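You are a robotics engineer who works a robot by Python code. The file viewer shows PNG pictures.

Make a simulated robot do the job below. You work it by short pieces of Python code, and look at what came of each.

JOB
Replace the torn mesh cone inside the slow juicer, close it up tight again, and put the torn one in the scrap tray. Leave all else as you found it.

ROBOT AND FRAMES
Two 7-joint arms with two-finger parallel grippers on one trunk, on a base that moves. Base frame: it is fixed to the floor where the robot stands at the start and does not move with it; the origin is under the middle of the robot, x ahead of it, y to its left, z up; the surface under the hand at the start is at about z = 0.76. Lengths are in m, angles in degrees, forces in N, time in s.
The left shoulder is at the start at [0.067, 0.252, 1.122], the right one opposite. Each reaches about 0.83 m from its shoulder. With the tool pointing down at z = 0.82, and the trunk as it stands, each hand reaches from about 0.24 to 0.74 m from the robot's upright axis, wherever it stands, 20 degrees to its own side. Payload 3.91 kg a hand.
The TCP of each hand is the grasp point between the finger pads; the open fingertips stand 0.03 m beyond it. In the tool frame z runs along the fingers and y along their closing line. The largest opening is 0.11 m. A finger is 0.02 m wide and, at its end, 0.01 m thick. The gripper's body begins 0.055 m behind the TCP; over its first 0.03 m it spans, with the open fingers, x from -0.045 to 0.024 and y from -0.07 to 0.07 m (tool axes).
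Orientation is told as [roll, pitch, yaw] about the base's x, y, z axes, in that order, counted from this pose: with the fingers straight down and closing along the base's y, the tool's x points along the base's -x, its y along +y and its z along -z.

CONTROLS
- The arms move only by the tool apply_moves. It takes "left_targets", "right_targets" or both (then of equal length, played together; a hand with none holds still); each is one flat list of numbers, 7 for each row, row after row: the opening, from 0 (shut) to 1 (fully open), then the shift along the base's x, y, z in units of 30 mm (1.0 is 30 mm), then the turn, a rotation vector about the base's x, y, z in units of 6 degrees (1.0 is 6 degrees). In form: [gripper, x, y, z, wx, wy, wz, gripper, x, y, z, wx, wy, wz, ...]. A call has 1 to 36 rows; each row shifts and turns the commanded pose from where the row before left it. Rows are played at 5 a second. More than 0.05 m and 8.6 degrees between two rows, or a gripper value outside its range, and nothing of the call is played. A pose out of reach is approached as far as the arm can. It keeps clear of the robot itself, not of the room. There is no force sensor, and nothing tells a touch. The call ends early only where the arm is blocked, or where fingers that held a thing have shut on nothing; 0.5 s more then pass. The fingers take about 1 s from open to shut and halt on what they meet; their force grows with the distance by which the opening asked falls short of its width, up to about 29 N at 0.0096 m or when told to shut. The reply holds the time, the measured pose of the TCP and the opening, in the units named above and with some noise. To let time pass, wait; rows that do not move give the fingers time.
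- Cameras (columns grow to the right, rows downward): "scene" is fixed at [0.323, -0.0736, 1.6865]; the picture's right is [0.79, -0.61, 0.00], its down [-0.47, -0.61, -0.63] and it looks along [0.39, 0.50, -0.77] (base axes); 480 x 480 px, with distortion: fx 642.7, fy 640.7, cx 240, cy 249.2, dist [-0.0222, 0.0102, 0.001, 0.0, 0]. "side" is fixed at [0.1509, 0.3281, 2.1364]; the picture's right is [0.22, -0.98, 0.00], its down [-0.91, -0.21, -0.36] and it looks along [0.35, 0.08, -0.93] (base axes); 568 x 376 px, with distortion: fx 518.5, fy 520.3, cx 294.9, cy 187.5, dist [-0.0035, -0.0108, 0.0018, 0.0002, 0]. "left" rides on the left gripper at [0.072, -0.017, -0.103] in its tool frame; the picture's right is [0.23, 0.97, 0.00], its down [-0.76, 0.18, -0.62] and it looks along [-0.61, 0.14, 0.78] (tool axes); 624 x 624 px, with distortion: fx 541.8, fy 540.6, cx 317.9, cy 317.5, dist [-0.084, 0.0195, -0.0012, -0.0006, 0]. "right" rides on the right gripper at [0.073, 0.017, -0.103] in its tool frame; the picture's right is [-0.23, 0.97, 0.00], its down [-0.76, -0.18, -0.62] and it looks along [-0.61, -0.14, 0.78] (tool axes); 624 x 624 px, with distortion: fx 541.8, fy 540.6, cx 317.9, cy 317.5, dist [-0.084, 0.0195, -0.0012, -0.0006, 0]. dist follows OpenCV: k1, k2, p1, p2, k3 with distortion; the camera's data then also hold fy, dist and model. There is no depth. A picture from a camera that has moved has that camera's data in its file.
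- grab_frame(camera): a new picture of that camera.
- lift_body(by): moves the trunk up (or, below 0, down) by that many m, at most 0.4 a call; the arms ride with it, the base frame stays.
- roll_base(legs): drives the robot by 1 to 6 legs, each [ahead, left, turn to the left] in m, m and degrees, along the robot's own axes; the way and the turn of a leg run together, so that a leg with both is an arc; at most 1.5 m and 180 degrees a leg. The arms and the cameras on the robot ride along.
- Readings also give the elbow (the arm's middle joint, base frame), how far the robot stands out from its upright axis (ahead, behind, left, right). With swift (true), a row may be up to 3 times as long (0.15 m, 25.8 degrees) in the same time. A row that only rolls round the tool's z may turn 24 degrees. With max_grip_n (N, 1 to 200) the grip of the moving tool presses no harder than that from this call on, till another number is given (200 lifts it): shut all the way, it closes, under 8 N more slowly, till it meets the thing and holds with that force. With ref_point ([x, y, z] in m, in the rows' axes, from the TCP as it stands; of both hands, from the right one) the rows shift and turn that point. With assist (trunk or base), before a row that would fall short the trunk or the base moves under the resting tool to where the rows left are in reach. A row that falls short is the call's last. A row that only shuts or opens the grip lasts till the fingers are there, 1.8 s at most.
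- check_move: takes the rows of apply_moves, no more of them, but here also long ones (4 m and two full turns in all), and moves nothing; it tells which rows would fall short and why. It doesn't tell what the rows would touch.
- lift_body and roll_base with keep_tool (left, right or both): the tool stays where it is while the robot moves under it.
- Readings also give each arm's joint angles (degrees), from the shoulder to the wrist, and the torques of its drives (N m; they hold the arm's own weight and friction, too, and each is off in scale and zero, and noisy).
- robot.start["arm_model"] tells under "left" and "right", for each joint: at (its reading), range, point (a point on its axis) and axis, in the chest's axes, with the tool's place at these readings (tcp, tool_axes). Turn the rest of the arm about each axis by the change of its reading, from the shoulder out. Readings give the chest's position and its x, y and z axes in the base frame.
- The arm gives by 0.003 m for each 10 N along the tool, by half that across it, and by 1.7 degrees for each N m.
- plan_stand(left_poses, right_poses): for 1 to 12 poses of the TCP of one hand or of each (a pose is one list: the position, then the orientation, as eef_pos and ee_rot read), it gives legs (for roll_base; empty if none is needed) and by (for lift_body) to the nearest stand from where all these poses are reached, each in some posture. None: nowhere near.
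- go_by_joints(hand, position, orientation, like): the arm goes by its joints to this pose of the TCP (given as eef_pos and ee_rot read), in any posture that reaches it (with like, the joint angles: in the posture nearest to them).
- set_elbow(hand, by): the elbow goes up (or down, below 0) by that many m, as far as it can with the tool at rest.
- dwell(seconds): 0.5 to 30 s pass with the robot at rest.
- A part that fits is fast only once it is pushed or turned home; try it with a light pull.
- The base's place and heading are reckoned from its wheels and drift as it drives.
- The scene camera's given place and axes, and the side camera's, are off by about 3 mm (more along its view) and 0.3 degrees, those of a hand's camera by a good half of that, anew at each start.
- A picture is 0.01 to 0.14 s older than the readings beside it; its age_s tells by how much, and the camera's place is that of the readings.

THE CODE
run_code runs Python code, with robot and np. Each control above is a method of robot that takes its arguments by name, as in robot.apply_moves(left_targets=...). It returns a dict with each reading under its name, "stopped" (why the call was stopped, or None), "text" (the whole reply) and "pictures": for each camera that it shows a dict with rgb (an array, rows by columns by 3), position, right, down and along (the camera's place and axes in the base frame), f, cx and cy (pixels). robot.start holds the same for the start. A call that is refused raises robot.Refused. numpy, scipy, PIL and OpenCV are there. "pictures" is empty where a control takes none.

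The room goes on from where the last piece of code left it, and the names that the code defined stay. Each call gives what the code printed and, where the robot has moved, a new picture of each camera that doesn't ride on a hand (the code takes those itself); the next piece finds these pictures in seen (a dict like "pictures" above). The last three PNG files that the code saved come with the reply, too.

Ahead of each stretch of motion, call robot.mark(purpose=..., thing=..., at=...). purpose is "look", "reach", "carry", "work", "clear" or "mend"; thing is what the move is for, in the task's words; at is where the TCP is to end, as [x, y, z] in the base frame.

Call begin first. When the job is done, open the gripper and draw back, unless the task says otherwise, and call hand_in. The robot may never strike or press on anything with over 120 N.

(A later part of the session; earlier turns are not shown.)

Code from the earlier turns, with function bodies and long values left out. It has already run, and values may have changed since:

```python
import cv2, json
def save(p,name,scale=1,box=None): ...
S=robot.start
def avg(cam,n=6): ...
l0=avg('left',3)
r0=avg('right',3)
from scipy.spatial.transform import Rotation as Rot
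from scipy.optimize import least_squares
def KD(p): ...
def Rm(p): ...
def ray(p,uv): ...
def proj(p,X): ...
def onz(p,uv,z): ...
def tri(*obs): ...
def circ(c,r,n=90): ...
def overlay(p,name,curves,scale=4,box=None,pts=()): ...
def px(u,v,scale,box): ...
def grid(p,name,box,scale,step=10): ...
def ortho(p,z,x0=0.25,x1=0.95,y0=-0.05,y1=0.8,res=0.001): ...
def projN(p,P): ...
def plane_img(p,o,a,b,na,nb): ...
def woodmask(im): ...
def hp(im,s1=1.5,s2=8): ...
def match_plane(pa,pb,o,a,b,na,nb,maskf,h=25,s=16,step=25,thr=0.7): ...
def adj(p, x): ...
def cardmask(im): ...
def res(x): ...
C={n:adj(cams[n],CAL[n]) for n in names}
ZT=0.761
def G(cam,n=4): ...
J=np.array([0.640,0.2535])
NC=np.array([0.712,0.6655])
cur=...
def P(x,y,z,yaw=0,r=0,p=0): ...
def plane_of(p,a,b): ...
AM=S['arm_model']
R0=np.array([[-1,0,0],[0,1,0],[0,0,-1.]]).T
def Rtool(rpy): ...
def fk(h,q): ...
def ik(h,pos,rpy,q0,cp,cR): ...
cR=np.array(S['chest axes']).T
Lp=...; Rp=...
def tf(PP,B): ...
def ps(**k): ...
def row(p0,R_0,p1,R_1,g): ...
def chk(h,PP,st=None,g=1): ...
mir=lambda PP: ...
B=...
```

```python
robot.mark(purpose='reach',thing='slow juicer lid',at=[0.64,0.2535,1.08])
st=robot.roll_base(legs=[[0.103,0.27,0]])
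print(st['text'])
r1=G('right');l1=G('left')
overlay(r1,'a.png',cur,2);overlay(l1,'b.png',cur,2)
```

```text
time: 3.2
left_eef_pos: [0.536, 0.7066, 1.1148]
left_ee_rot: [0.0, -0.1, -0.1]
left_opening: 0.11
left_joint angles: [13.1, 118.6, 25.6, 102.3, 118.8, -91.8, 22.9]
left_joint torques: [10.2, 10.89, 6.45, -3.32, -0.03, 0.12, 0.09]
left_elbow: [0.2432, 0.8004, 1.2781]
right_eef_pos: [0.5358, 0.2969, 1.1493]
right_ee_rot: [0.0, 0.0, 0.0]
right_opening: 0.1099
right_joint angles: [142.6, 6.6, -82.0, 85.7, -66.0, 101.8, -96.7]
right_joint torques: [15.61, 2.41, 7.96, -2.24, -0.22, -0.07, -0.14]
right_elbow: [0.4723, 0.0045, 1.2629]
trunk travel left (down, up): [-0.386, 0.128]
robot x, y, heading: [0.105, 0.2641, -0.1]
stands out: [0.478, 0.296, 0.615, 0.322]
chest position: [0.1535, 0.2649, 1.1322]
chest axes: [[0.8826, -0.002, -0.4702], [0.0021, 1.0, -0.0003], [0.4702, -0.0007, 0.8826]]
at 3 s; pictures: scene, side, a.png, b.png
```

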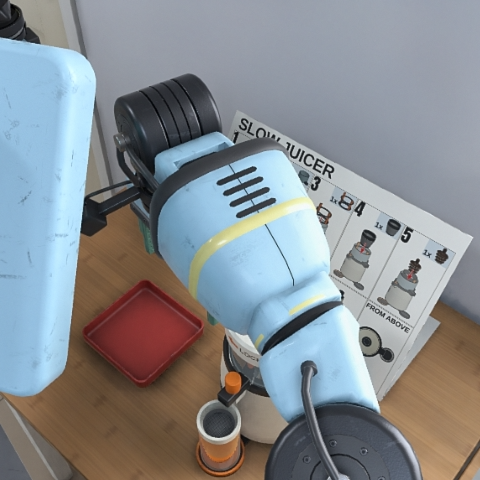

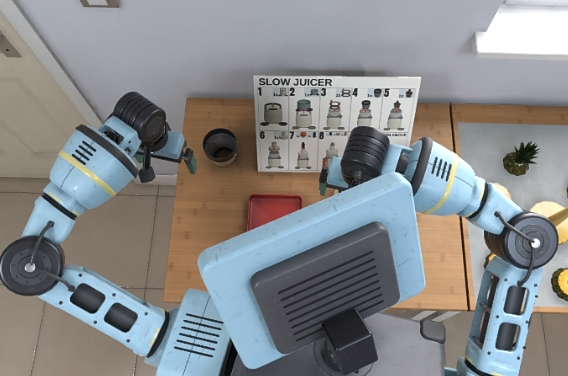

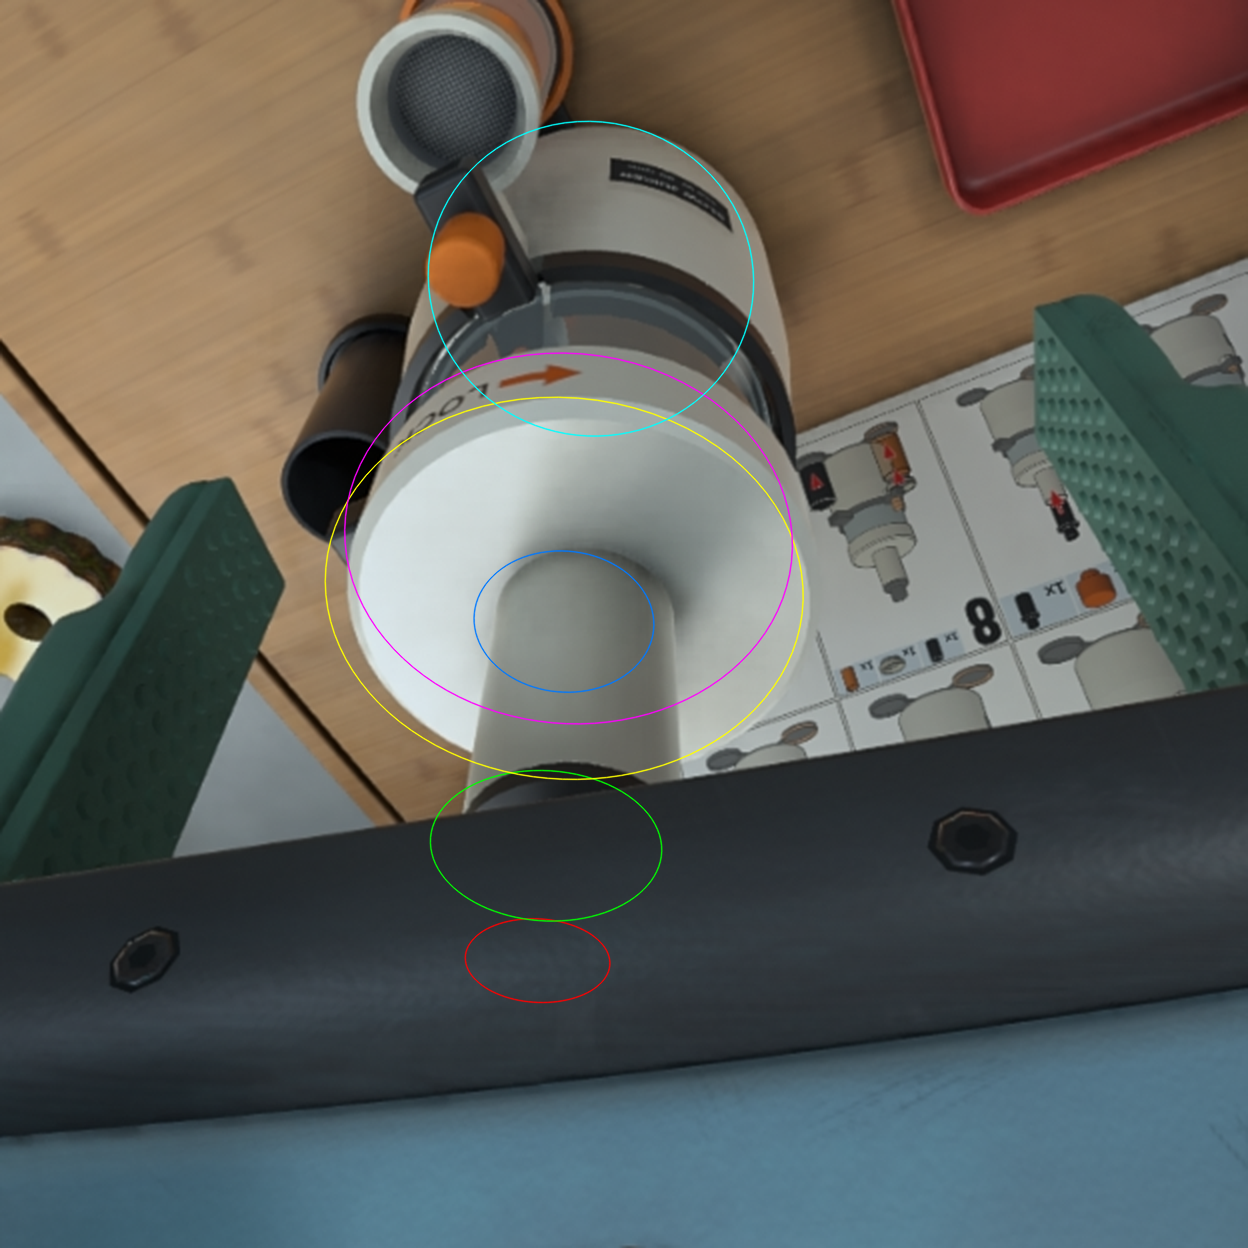

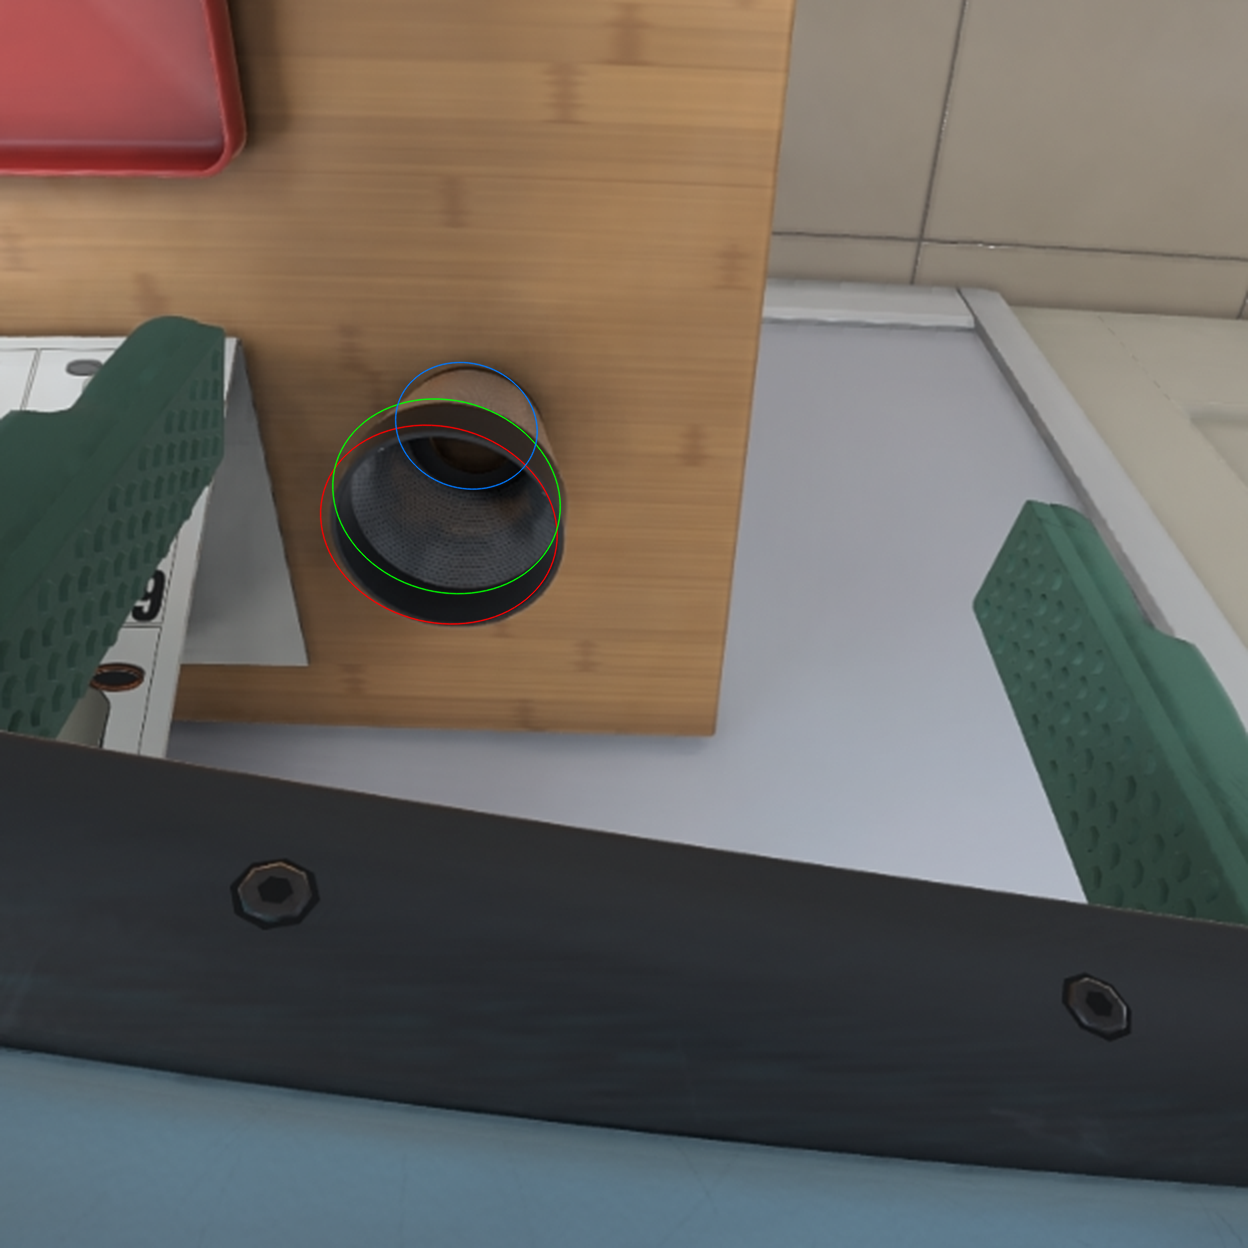

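```python
save(np.rot90(r1['rgb'][90:420,140:430],2),'a.png',4)
def snap(p,curve,w=5,pol=0):
    g=cv2.GaussianBlur(p['rgb'].astype(np.float32),(0,0),0.7)
    uv=projN(p,curve);t=np.gradient(uv,axis=0);n=np.c_[t[:,1],-t[:,0]];n/=np.linalg.norm(n,axis=1)[:,None]
    s=np.arange(-w,w+.01,0.25);out=[];stg=[]
    for a,b in zip(uv,n):
        q=(a+s[:,None]*b).astype(np.float32);v=cv2.remap(g,q[None,:,0],q[None,:,1],cv2.INTER_CUBIC)[0]
        d=np.gradient(v,axis=0); m=np.linalg.norm(d,axis=1) if pol==0 else pol*d.sum(1)
        k=np.argmax(m);out.append(q[k]);stg.append(m[k])
    return np.array(out,float),np.array(stg)
def fitc(p,uvs,z):
    Q=np.array([onz(p,u,z) for u in uvs])[:,:2];c=Q.mean(0)
    s=least_squares(lambda x:np.linalg.norm(Q-x[:2],axis=1)-x[2],[*c,0.04],loss='soft_l1',f_scale=0.0004);return s.x,np.median(abs(s.fun))
def cyl2(p,ua,ub,r):
    # vertical cylinder from two silhouette pixels
    o,a=ray(p,ua);_,b=ray(p,ub);A=np.arctan2(a[1],a[0]);B=np.arctan2(b[1],b[0]);m=(A+B)/2;d=r/np.sin(abs(A-B)/2)
    return o[:2]+d*np.array([np.cos(m),np.sin(m)]),np.degrees(m),d
b0=(0,0)
print(cyl2(r1,px(483,700,2,b0),px(678,700,2,b0),0.025))
print(fitc(r1,[px(*u,2,b0) for u in [(361,580),(400,482),(480,432),(565,419),(660,434),(740,483),(795,580),(400,692),(460,745)]],1.016))
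print(fitc(l1,[px(*u,2,b0) for u in [(330,520),(360,457),(435,430),(520,464),(565,538),(540,598),(465,627),(375,596)]],0.849))
print(chk('left',[P(0.58,0.42,1.17,-20),P(*J,1.17,-30),P(*J,1.08,-30),P(*J,1.08,30),P(*J,1.15,30)],st))
print(chk('right',[P(0.47,0.0,1.03,0)],st))
```

```text
(array([0.6436, 0.2587]), np.float64(-17.255512182365546), np.float64(0.18900678710833105))
(array([0.6379, 0.2579, 0.0605]), np.float64(0.0004431675750520281))
(array([0.7134, 0.6695, 0.0472]), np.float64(0.00030794637942827344))
left hand would fall short: row 1, 2, 3, 4, 5 (row 1: joint 2 at its end (1 is at the shoulder); short by 0.004 m and 0.0 degrees; the last pose is in reach with the trunk moved by 0.1 m; with assist the robot looks for a place from which the rows are in reach)
every row is in reach
at 3 s; pictures: scene, side, a.png
```

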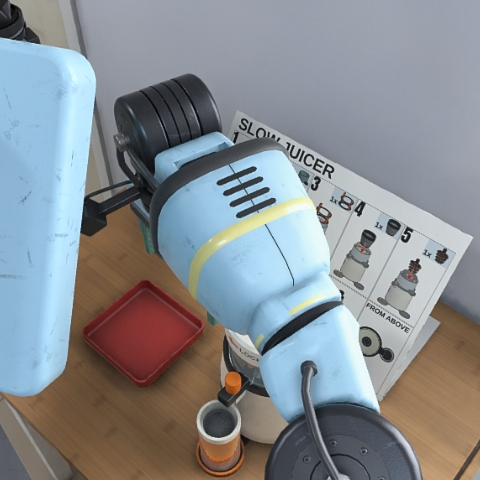

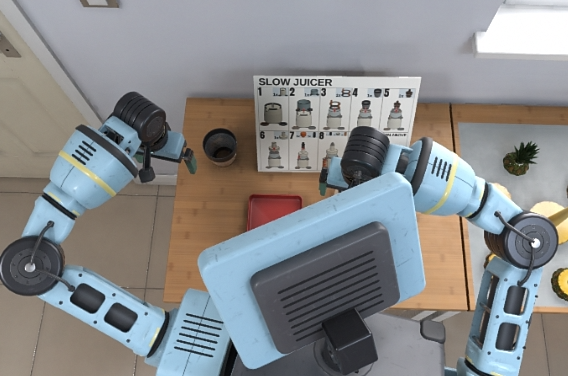

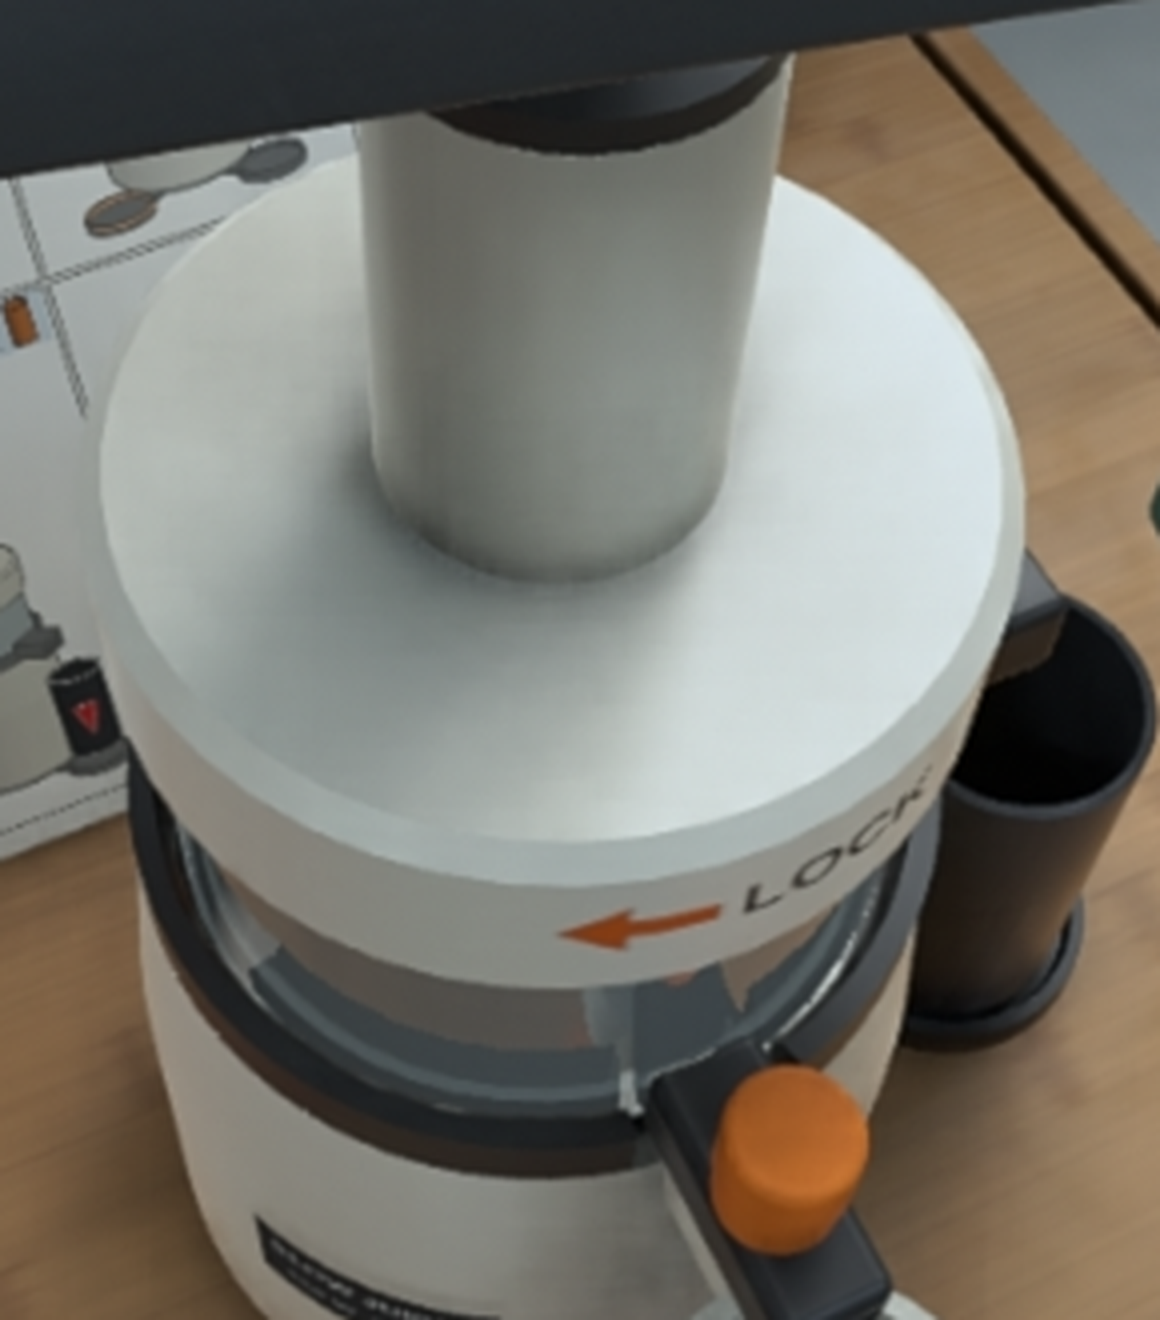

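```python
from scipy.spatial.transform import Slerp
from scipy.interpolate import PchipInterpolator
CMD={'left':[np.array(st['left_eef_pos']),Rtool(st['left_ee_rot']),1.0],'right':[np.array(st['right_eef_pos']),Rtool(st['right_ee_rot']),1.0]}
def sync(h):
    CMD[h][0]=np.array(st[h+'_eef_pos']);CMD[h][1]=Rtool(st[h+'_ee_rot'])
def dense(h,W,blend=0.04):
    # W: list of (pos, rpy, grip) ; returns dense samples with rounded corners
    Ps=[CMD[h][0]]+[np.array(w[0],float) for w in W];Rs=[CMD[h][1]]+[Rtool(w[1]) for w in W];Gs=[CMD[h][2]]+[w[2] for w in W]
    n=len(W);u=np.linspace(0,n,200*n+1)
    lin=lambda t:np.array([np.interp(t,np.arange(n+1),np.array(Ps)[:,k]) for k in range(3)]).T
    pos=lin(u)
    for i in range(1,n):
        la,lb=np.linalg.norm(Ps[i]-Ps[i-1]),np.linalg.norm(Ps[i+1]-Ps[i]);b=min(blend,la/2,lb/2)
        if b<1e-4: continue
        ua,ub=i-b/la,i+b/lb;m=(u>=ua)&(u<=ub);t=np.interp(u[m],[ua,i,ub],[0,.5,1])[:,None]
        pos[m]=(1-t)**2*lin(ua)+2*t*(1-t)*Ps[i]+t**2*lin(ub)
    return u,pos,Slerp(np.arange(n+1),Rot.from_matrix(Rs)),Gs
def nrows(h,W,step,rstep,blend):
    u,pos,sl,Gs=dense(h,W,blend);R=sl(u)
    c=np.r_[0,np.cumsum(np.maximum(np.linalg.norm(np.diff(pos,axis=0),axis=1)/step,np.degrees((R[1:]*R[:-1].inv()).magnitude())/rstep)+1e-9)]
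    return u,pos,sl,Gs,c
def mkrows(h,W,N,step,rstep,blend):
    u,pos,sl,Gs,c=nrows(h,W,step,rstep,blend)
    w=np.ones(N)
    if N>=4: w[0]=w[-1]=0.5
    us=np.clip(np.interp(np.cumsum(w)/w.sum()*c[-1],c,u),0,len(W));p,R=CMD[h][:2];rows=[]
    for t in us:
        p1=np.array([np.interp(t,u,pos[:,k]) for k in range(3)]);R1=sl(t).as_matrix()
        rows+=row(p,R,p1,R1,np.interp(t,np.arange(len(Gs)),Gs));p,R=p1,R1
    return rows,[p,R,Gs[-1]]
def show(h):
    print(h,st[h+'_eef_pos'],st[h+'_ee_rot'],'open',st[h+'_opening'],'q',st[h+'_joint angles'],'tq',st[h+'_joint torques'])
def mv(left=None,right=None,step=0.035,rstep=7,blend=0.04,check=False,**kw):
    global st
    D={h:W for h,W in (('left',left),('right',right)) if W}
    c=max(nrows(h,W,step,rstep,blend)[4][-1] for h,W in D.items());N=max(1,int(np.ceil(c-1e-3)));N+=(N>=3)
    out={h:mkrows(h,W,N,step,rstep,blend) for h,W in D.items()};a={h+'_targets':o[0] for h,o in out.items()}
    t=robot.check_move(**a)['text']
    if check or 'every row' not in t: print('CHECK',N,t);return False
    st=robot.apply_moves(**a,**kw)
    for h,o in out.items(): CMD[h]=o[1];show(h)
    extra=[l for l in st['text'].split('\n') if not l.startswith(('left_','right_','time','trunk','robot x','stands','chest'))]
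    if extra: print(extra)
    if st['stopped']:
        print('STOPPED',st['stopped'])
        for h in out: sync(h)
        return False
    return True
def grip(h,g,**kw):
    global st
    st=robot.apply_moves(**{h+'_targets':[g,0,0,0,0,0,0]},**kw);CMD[h][2]=g;show(h)
    if st['stopped']: print('STOPPED',st['stopped'])
robot.mark(purpose='clear',thing='slow juicer',at=[0.52,-0.04,1.03])
mv(right=[([0.52,0.12,1.10],[0,0,5],1),([0.52,-0.04,1.03],[0,0,10],1)],blend=0.08,step=0.04)
J=np.array([0.640,0.258])
for p in [P(0.58,0.40,1.15,-30),P(*J,1.17,-30),P(*J,1.08,-30),P(*J,1.15,15),P(*J,1.15,-15)]: print(p,chk('left',[p],st))
cp=np.array(st['chest position']);cR=np.array(st['chest axes']).T
q0=np.array(st['left_joint angles'])
for seed in ([135,30,-85,75,105,-100,50],[150,40,-100,85,110,-95,50]):
    q1,e,el=ik('left',[0.56,0.37,1.13],[0,0,-45],np.array(seed,float),cp,cR);print(q1,e,el)
    for t in np.linspace(0,1,7):
        p,R,pts=fk('left',q0+(q1-q0)*t);print('  ',cR@p+cp,cR@R[:,2],cR@pts[3]+cp)
sc1=G('scene');save(sc1,'a.png',5,(180,230,400,480))
```

```text
right [0.5206, -0.0428, 1.0306] [0.0, -0.1, 10.1] open 0.1099 q [127.3, 65.6, -82.3, 121.4, -78.3, 101.4, -132.9] tq [11.94, -2.1, 7.85, -0.58, -0.3, 0.01, -0.1]
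["right joints allow a turn about the tool's z of: [300.0, -40.0]"]
[0.58, 0.4, 1.15, 0.0, 0.0, -30.0] left hand would fall short: row 1 (row 1: joint 2 at its end (1 is at the shoulder); short by 0.014 m and 2.0 degrees; another posture of the arm reaches the last pose; with assist the robot looks for a place from which the rows are in reach)
[0.64, 0.258, 1.17, 0.0, 0.0, -30.0] left hand would fall short: row 1 (row 1: joint 2 at its end (1 is at the shoulder); short by 0.176 m and 12.0 degrees; another posture of the arm reaches the last pose; with assist the robot looks for a place from which the rows are in reach)
[0.64, 0.258, 1.08, 0.0, 0.0, -30.0] left hand would fall short: row 1 (row 1: joint 2 at its end (1 is at the shoulder); short by 0.161 m and 11.0 degrees; another posture of the arm reaches the last pose; with assist the robot looks for a place from which the rows are in reach)
[0.64, 0.258, 1.15, 0.0, 0.0, 15.0] left hand would fall short: row 1 (row 1: joint 2 at its end (1 is at the shoulder); short by 0.172 m and 6.0 degrees; another posture of the arm reaches the last pose; with assist the robot looks for a place from which the rows are in reach)
[0.64, 0.258, 1.15, 0.0, 0.0, -15.0] left hand would fall short: row 1 (row 1: joint 2 at its end (1 is at the shoulder); short by 0.172 m and 5.0 degrees; another posture of the arm reaches the last pose; with assist the robot looks for a place from which the rows are in reach)
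[ 136.9867   28.1704  -79.715    99.4946  110.3491 -105.5494   30.7707] 0.0007308140946033145 [0.4608 0.6473 1.2276]
   [0.5348 0.7066 1.115 ] [ 0.0003 -0.0016 -1.    ] [0.2424 0.8027 1.2806]
   [0.5036 0.7556 1.0857] [ 0.0584 -0.2122 -0.9755] [0.1937 0.8393 1.2071]
   [0.5111 0.7349 1.0419] [ 0.0666 -0.4279 -0.9014] [0.205  0.8493 1.1233]
   [0.5469 0.6574 1.0253] [-0.0066 -0.5591 -0.8291] [0.2696 0.8316 1.0684]
   [0.5768 0.5504 1.0482] [-0.1159 -0.5364 -0.836 ] [0.3585 0.7885 1.0691]
   [0.5786 0.446  1.0909] [-0.1439 -0.3378 -0.9302] [0.4329 0.7249 1.129 ]
   [0.56 0.37 1.13] [-0.  0. -1.] [0.4608 0.6473 1.2276]
[146.7527  28.7668 -92.3367  99.4924 116.8065 -97.0703  27.0011] 0.0007020449688847653 [0.441  0.6501 1.2687]
   [0.5348 0.7066 1.115 ] [ 0.0003 -0.0016 -1.    ] [0.2424 0.8027 1.2806]
   [0.5048 0.7541 1.0848] [ 0.0721 -0.2345 -0.9694] [0.1915 0.8395 1.2072]
   [0.5164 0.7268 1.0418] [ 0.087  -0.4685 -0.8791] [0.205  0.8493 1.1241]
   [0.5543 0.6407 1.0305] [ 0.0052 -0.6059 -0.7955] [0.2737 0.8313 1.0749]
   [0.5799 0.5287 1.0578] [-0.1174 -0.5751 -0.8096] [0.3631 0.7883 1.0873]
   [0.5758 0.4286 1.0975] [-0.1474 -0.3585 -0.9218] [0.4296 0.7256 1.1607]
   [0.56 0.37 1.13] [-0.  0. -1.] [0.441  0.6501 1.2687]
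at 6 s; pictures: scene, side, a.png
```

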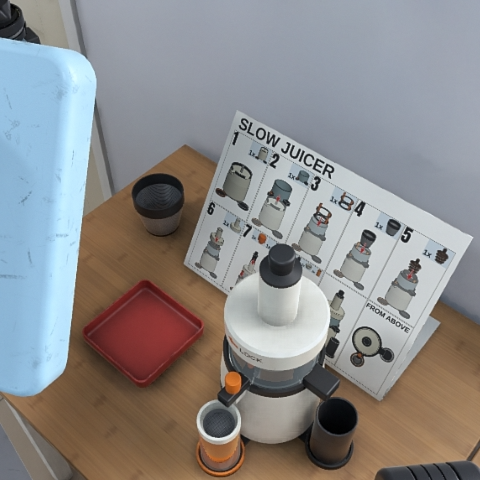

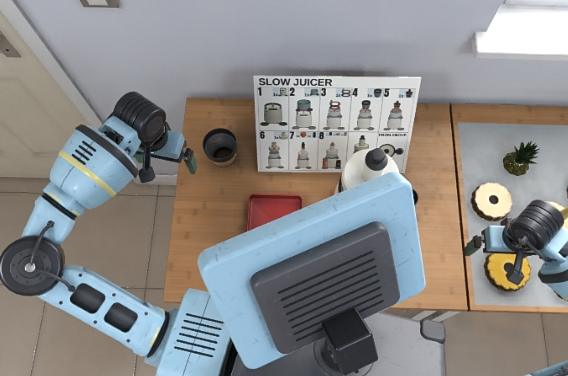

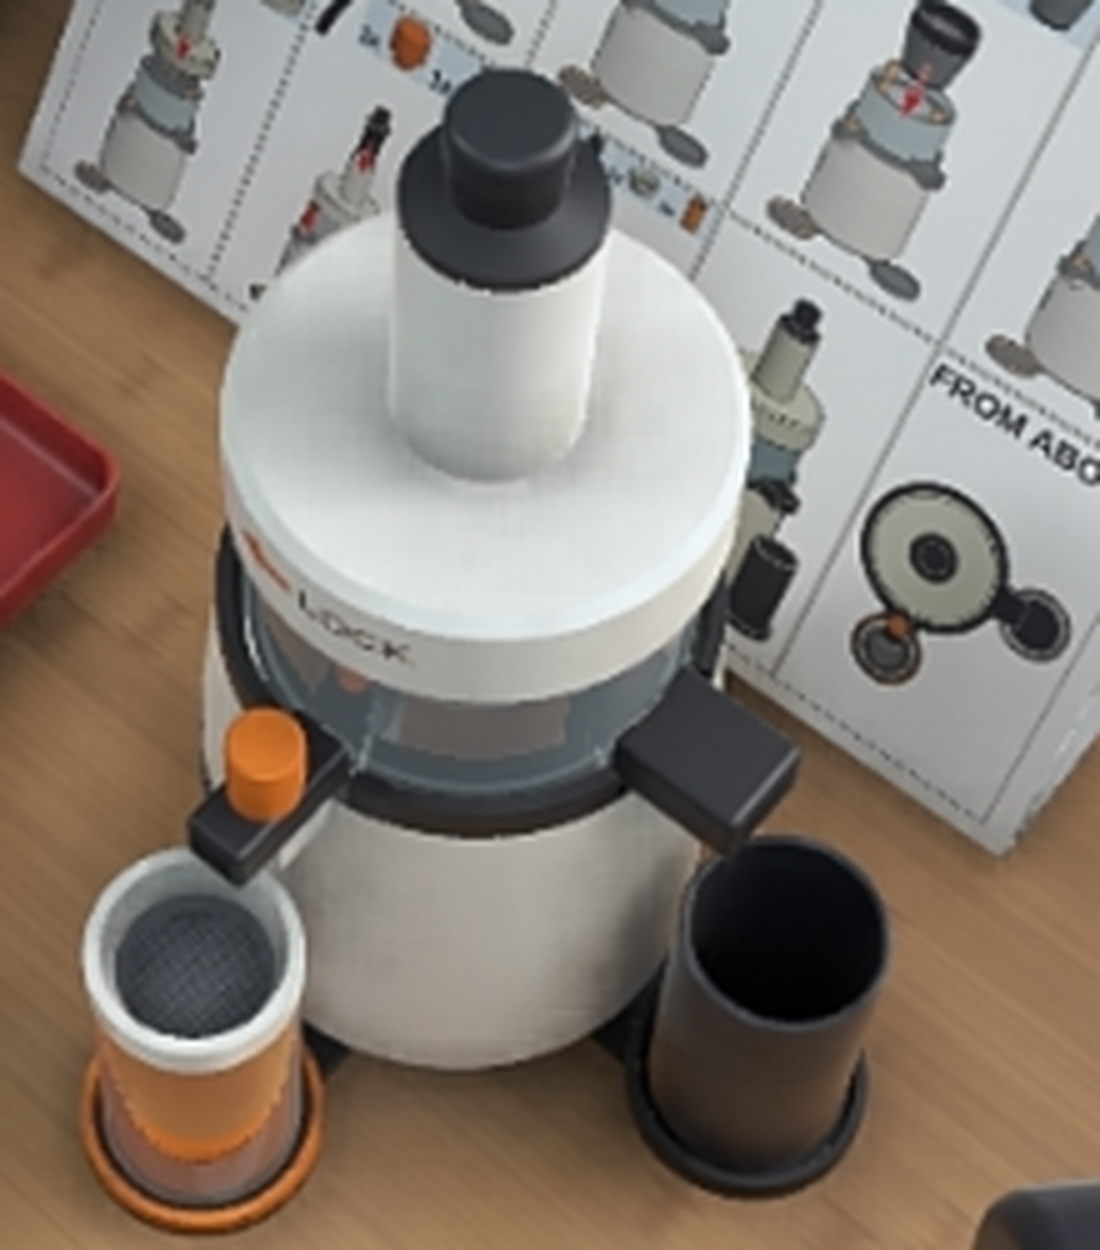

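```python
r2=G('right')
q1,e,el=ik('left',[0.595,0.34,1.17],[0,0,-60],np.array([142,25,-88,85,112,-102,15.]),cp,cR);print(q1,e)
robot.mark(purpose='reach',thing='slow juicer lid',at=[0.64,0.258,1.08])
try:
    st=robot.go_by_joints(hand='left',position=[0.595,0.34,1.17],orientation=[0,0,-60],like=[float(x) for x in q1])
    print(st['text']); CMD['left']=[np.array([0.595,0.34,1.17]),Rtool([0,0,-60]),1.0]
    def jm(J): return [circ([*J,1.126],0.0145),circ([*J,1.097],0.025),circ([*J,1.016],0.025),circ([*J,1.011],0.065),circ([*J,0.985],0.065),circ([*J,ZT+0.005],0.075)]
    l2=G('left');overlay(l2,'a.png',jm(J),2)
except robot.Refused as e: print(e)
```

```text
[ 144.2707   20.0041  -85.6008   83.8293  113.7962 -105.2432    8.1332] 0.00038545604764605497
time: 11.4
left_eef_pos: [0.595, 0.3417, 1.1691]
left_ee_rot: [0.0, 0.2, -60.1]
left_opening: 0.11
left_joint angles: [146.2, 20.1, -88.1, 83.8, 115.6, -103.9, 7.3]
left_joint torques: [16.68, -0.13, 6.3, -2.55, -0.03, 0.02, 0.04]
left_elbow: [0.4554, 0.6021, 1.2721]
right_eef_pos: [0.5206, -0.0423, 1.0308]
right_ee_rot: [-0.1, -0.2, 10.1]
right_opening: 0.1099
right_joint angles: [128.8, 65.6, -83.9, 121.4, -77.9, 101.0, -132.9]
right_joint torques: [11.37, -2.15, 7.79, -0.96, -0.24, -0.14, -0.15]
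right_elbow: [0.3351, -0.2793, 1.1577]
trunk travel left (down, up): [-0.386, 0.128]
robot x, y, heading: [0.105, 0.2642, -0.1]
stands out: [0.556, 0.296, 0.404, 0.611]
chest position: [0.1536, 0.2647, 1.1317]
chest axes: [[0.8823, -0.0018, -0.4708], [0.0021, 1.0, 0.0], [0.4708, -0.001, 0.8823]]
at 11 s; pictures: scene, side, a.png
```

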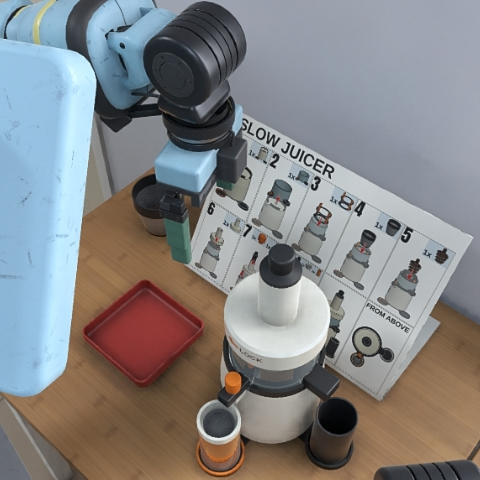

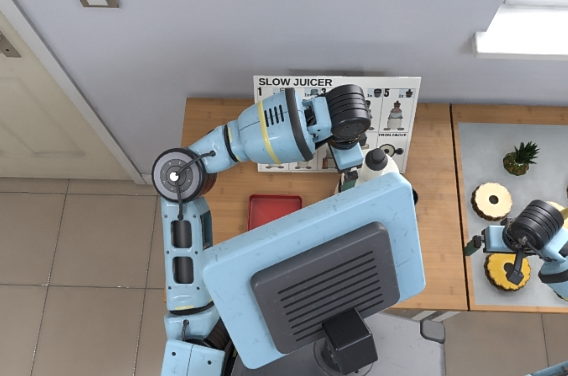

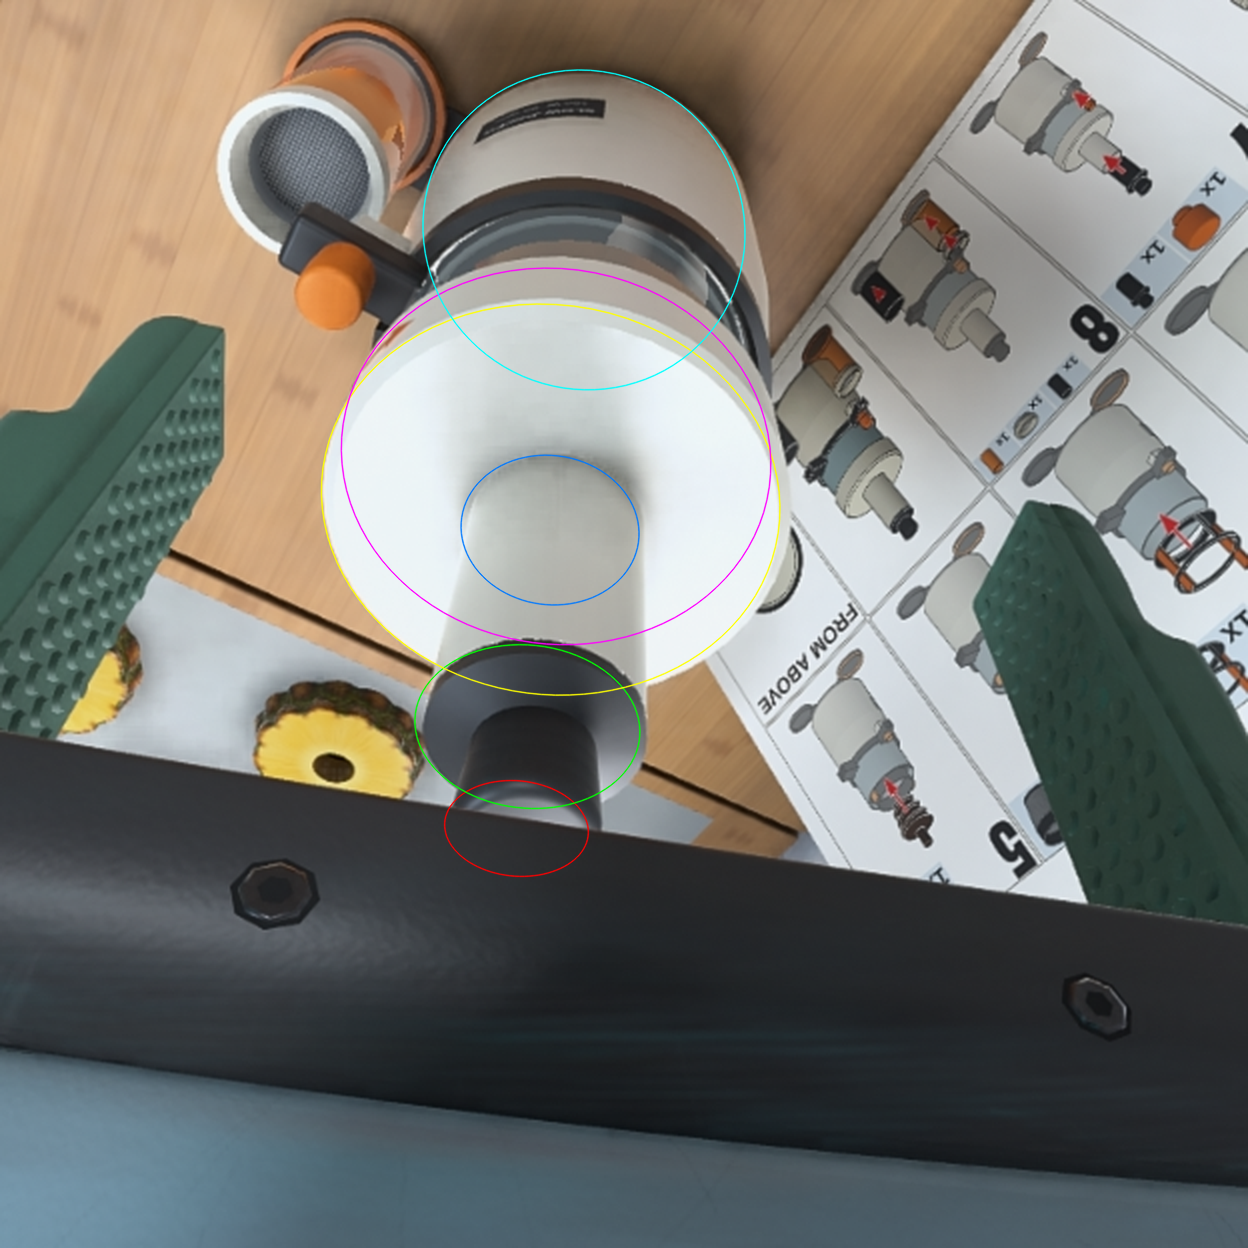

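```python
def toolcam(p,pos,rpy):
    R=Rtool(rpy);q=dict(p);q['position']=R.T@(np.array(p['position'])-pos)
    for k in ('right','down','along'): q[k]=R.T@p[k]
    return q
for nm,pp in (('raw',l0),('cal',C['l'])):
    tl=toolcam(pp,S['left_eef_pos'],S['left_ee_rot']);print(nm,tl['position'])
    print([onz(tl,px(*u,2,b0),0.03) for u in [(224,329),(223,459),(1028,500),(973,603)]])
for nm,pp in (('raw',r0),('cal',C['r'])):
    tr=toolcam(pp,S['right_eef_pos'],S['right_ee_rot']);print(nm,tr['position'])
    print([onz(tr,px(*u,2,b0),0.03) for u in [(231,478),(285,583),(1035,308),(1036,440)]])
tl=toolcam(l2,st['left_eef_pos'],st['left_ee_rot']);print(tl['position'],[onz(tl,px(*u,2,b0),0.03) for u in [(224,329),(223,459),(1028,500),(973,603)]])
print(cyl2(l2,px(446,630,2,b0),px(645,630,2,b0),0.025),l2['position'],r1['position'])
print('plug',tri((r1,px(464,272,2,b0)),(l2,px(329,297,2,b0))))
print('cup',tri((r1,px(449,107,2,b0)),(l2,px(304,174,2,b0))))
grid(l2,'a.png',(190,280,350,430),7)
overlay(r2,'b.png',jm(J),1.5)
```

```text
raw [ 0.0716 -0.0152 -0.1054]
[array([ 0.005 , -0.0557,  0.03  ]), array([-0.0151, -0.0558,  0.03  ]), array([0.0047, 0.0593, 0.03  ]), array([-0.0148,  0.0591,  0.03  ])]
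cal [ 0.0724 -0.0157 -0.104 ]
[array([ 0.0066, -0.0559,  0.03  ]), array([-0.0133, -0.0559,  0.03  ]), array([0.0064, 0.0579, 0.03  ]), array([-0.0128,  0.0577,  0.03  ])]
raw [ 0.0728  0.0158 -0.1021]
[array([ 0.011 , -0.0575,  0.03  ]), array([-0.0078, -0.0577,  0.03  ]), array([0.0105, 0.0535, 0.03  ]), array([-0.0089,  0.0534,  0.03  ])]
cal [ 0.0724  0.0166 -0.1035]
[array([ 0.0097, -0.0571,  0.03  ]), array([-0.0093, -0.0573,  0.03  ]), array([0.0093, 0.0551, 0.03  ]), array([-0.0104,  0.055 ,  0.03  ])]
[ 0.0727 -0.017  -0.1033] [array([ 0.0068, -0.0567,  0.03  ]), array([-0.0129, -0.0568,  0.03  ]), array([0.0067, 0.0566, 0.03  ]), array([-0.0125,  0.0565,  0.03  ])]
(array([0.6442, 0.2558]), np.float64(-54.48224588165966), np.float64(0.1722118313165375)) [0.5442 0.3959 1.2727] [0.4631 0.3148 1.2533]
plug (array([0.5585, 0.2436, 0.9524]), [4.472903192724384e-05, 4.47290319272648e-05])
cup (array([0.5297, 0.2373, 0.871 ]), [5.89975932901341e-05, 5.899759328991947e-05])
at 11 s; pictures: a.png, b.png
```

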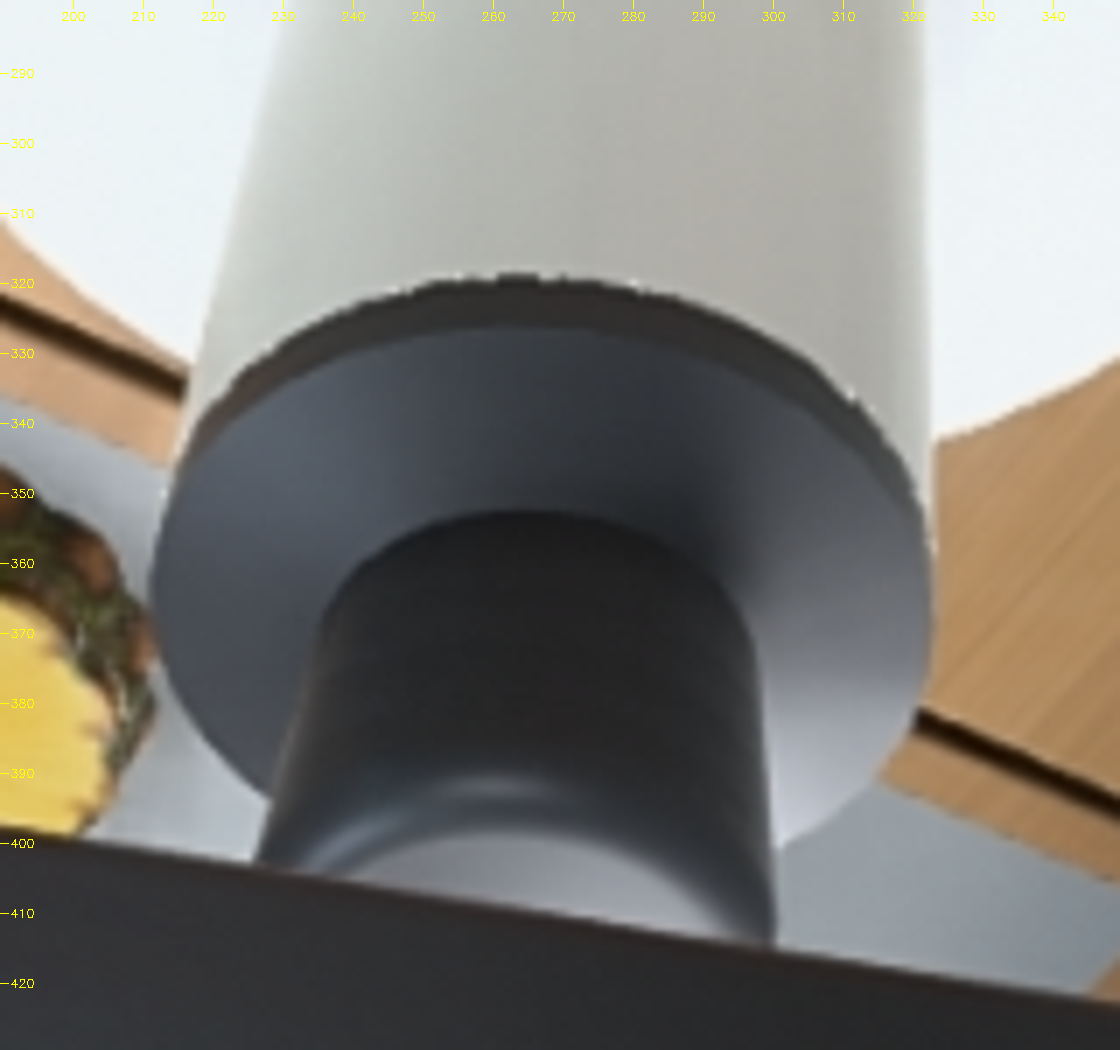

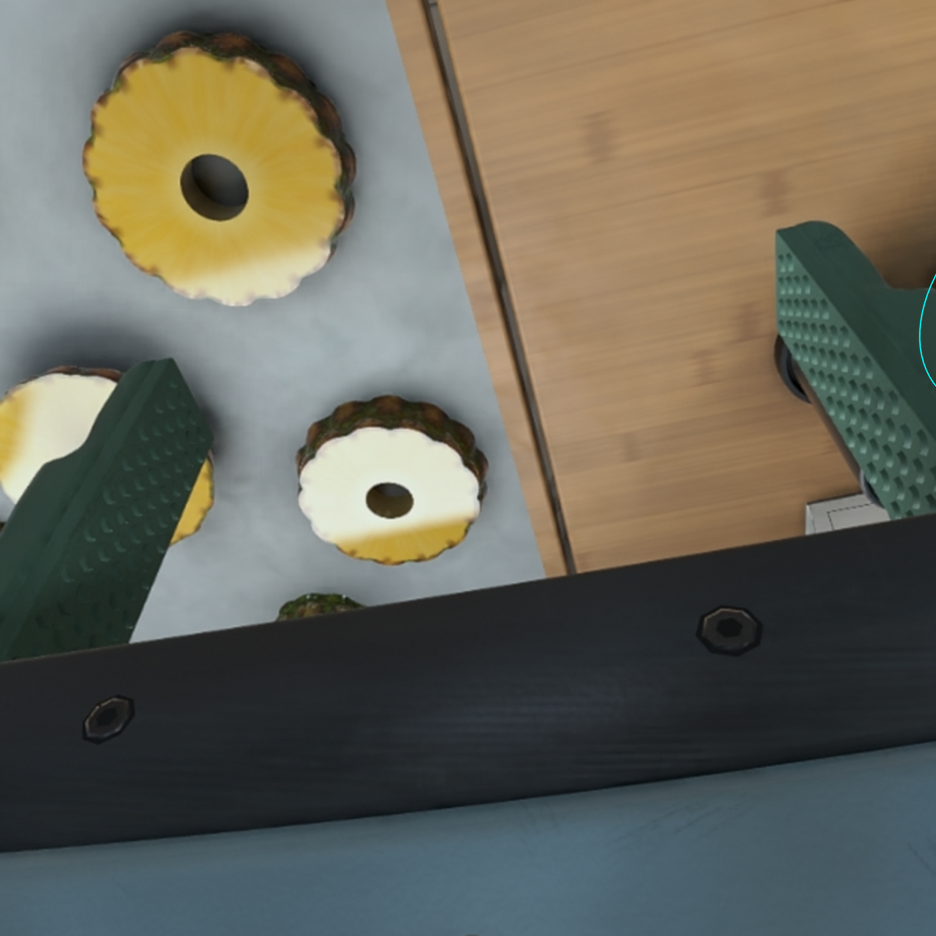

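```python
def avg(cam,n=6):
    ps_=[robot.grab_frame(camera=cam)['pictures'][cam] for i in range(n)]
    p=dict(ps_[-1]); p['rgb']=np.mean([q['rgb'].astype(float) for q in ps_],axis=0).round().astype(np.uint8)
    p['position']=np.mean([q['position'] for q in ps_],axis=0);p['pstd']=np.std([q['position'] for q in ps_],axis=0)
    p['right'],p['down'],p['along']=Rot.from_matrix([Rm(q) for q in ps_]).mean().as_matrix()
    return p
l2=G('left',8);print(l2['position'],l2['pstd'],cyl2(l2,px(446,630,2,b0),px(645,630,2,b0),0.0245))
J=np.array([0.6415,0.259])
mv(left=[([*J,1.165],[0,0,-45],0.8),([*J,1.082],[0,0,-45],0.75)],step=0.03,blend=0.025)
l3=G('left');overlay(l3,'a.png',jm(J),2)
sc2=G('scene');save(sc2,'b.png',4,(160,150,400,480))
```

```text
[0.5442 0.3959 1.2727] [0. 0. 0.] (array([0.6422, 0.2586]), np.float64(-54.48270152567509), np.float64(0.16877593028286592))
left [0.6425, 0.259, 1.0808] [0.1, 0.2, -44.8] open 0.0832 q [138.7, 6.2, -95.0, 70.6, 110.2, -94.5, 19.6] tq [19.27, 1.92, 6.61, -2.28, -0.04, 0.02, 0.06]
["left joints allow a turn about the tool's z of: [190.0, -170.0]"]
at 13 s; pictures: scene, side, a.png, b.png
```

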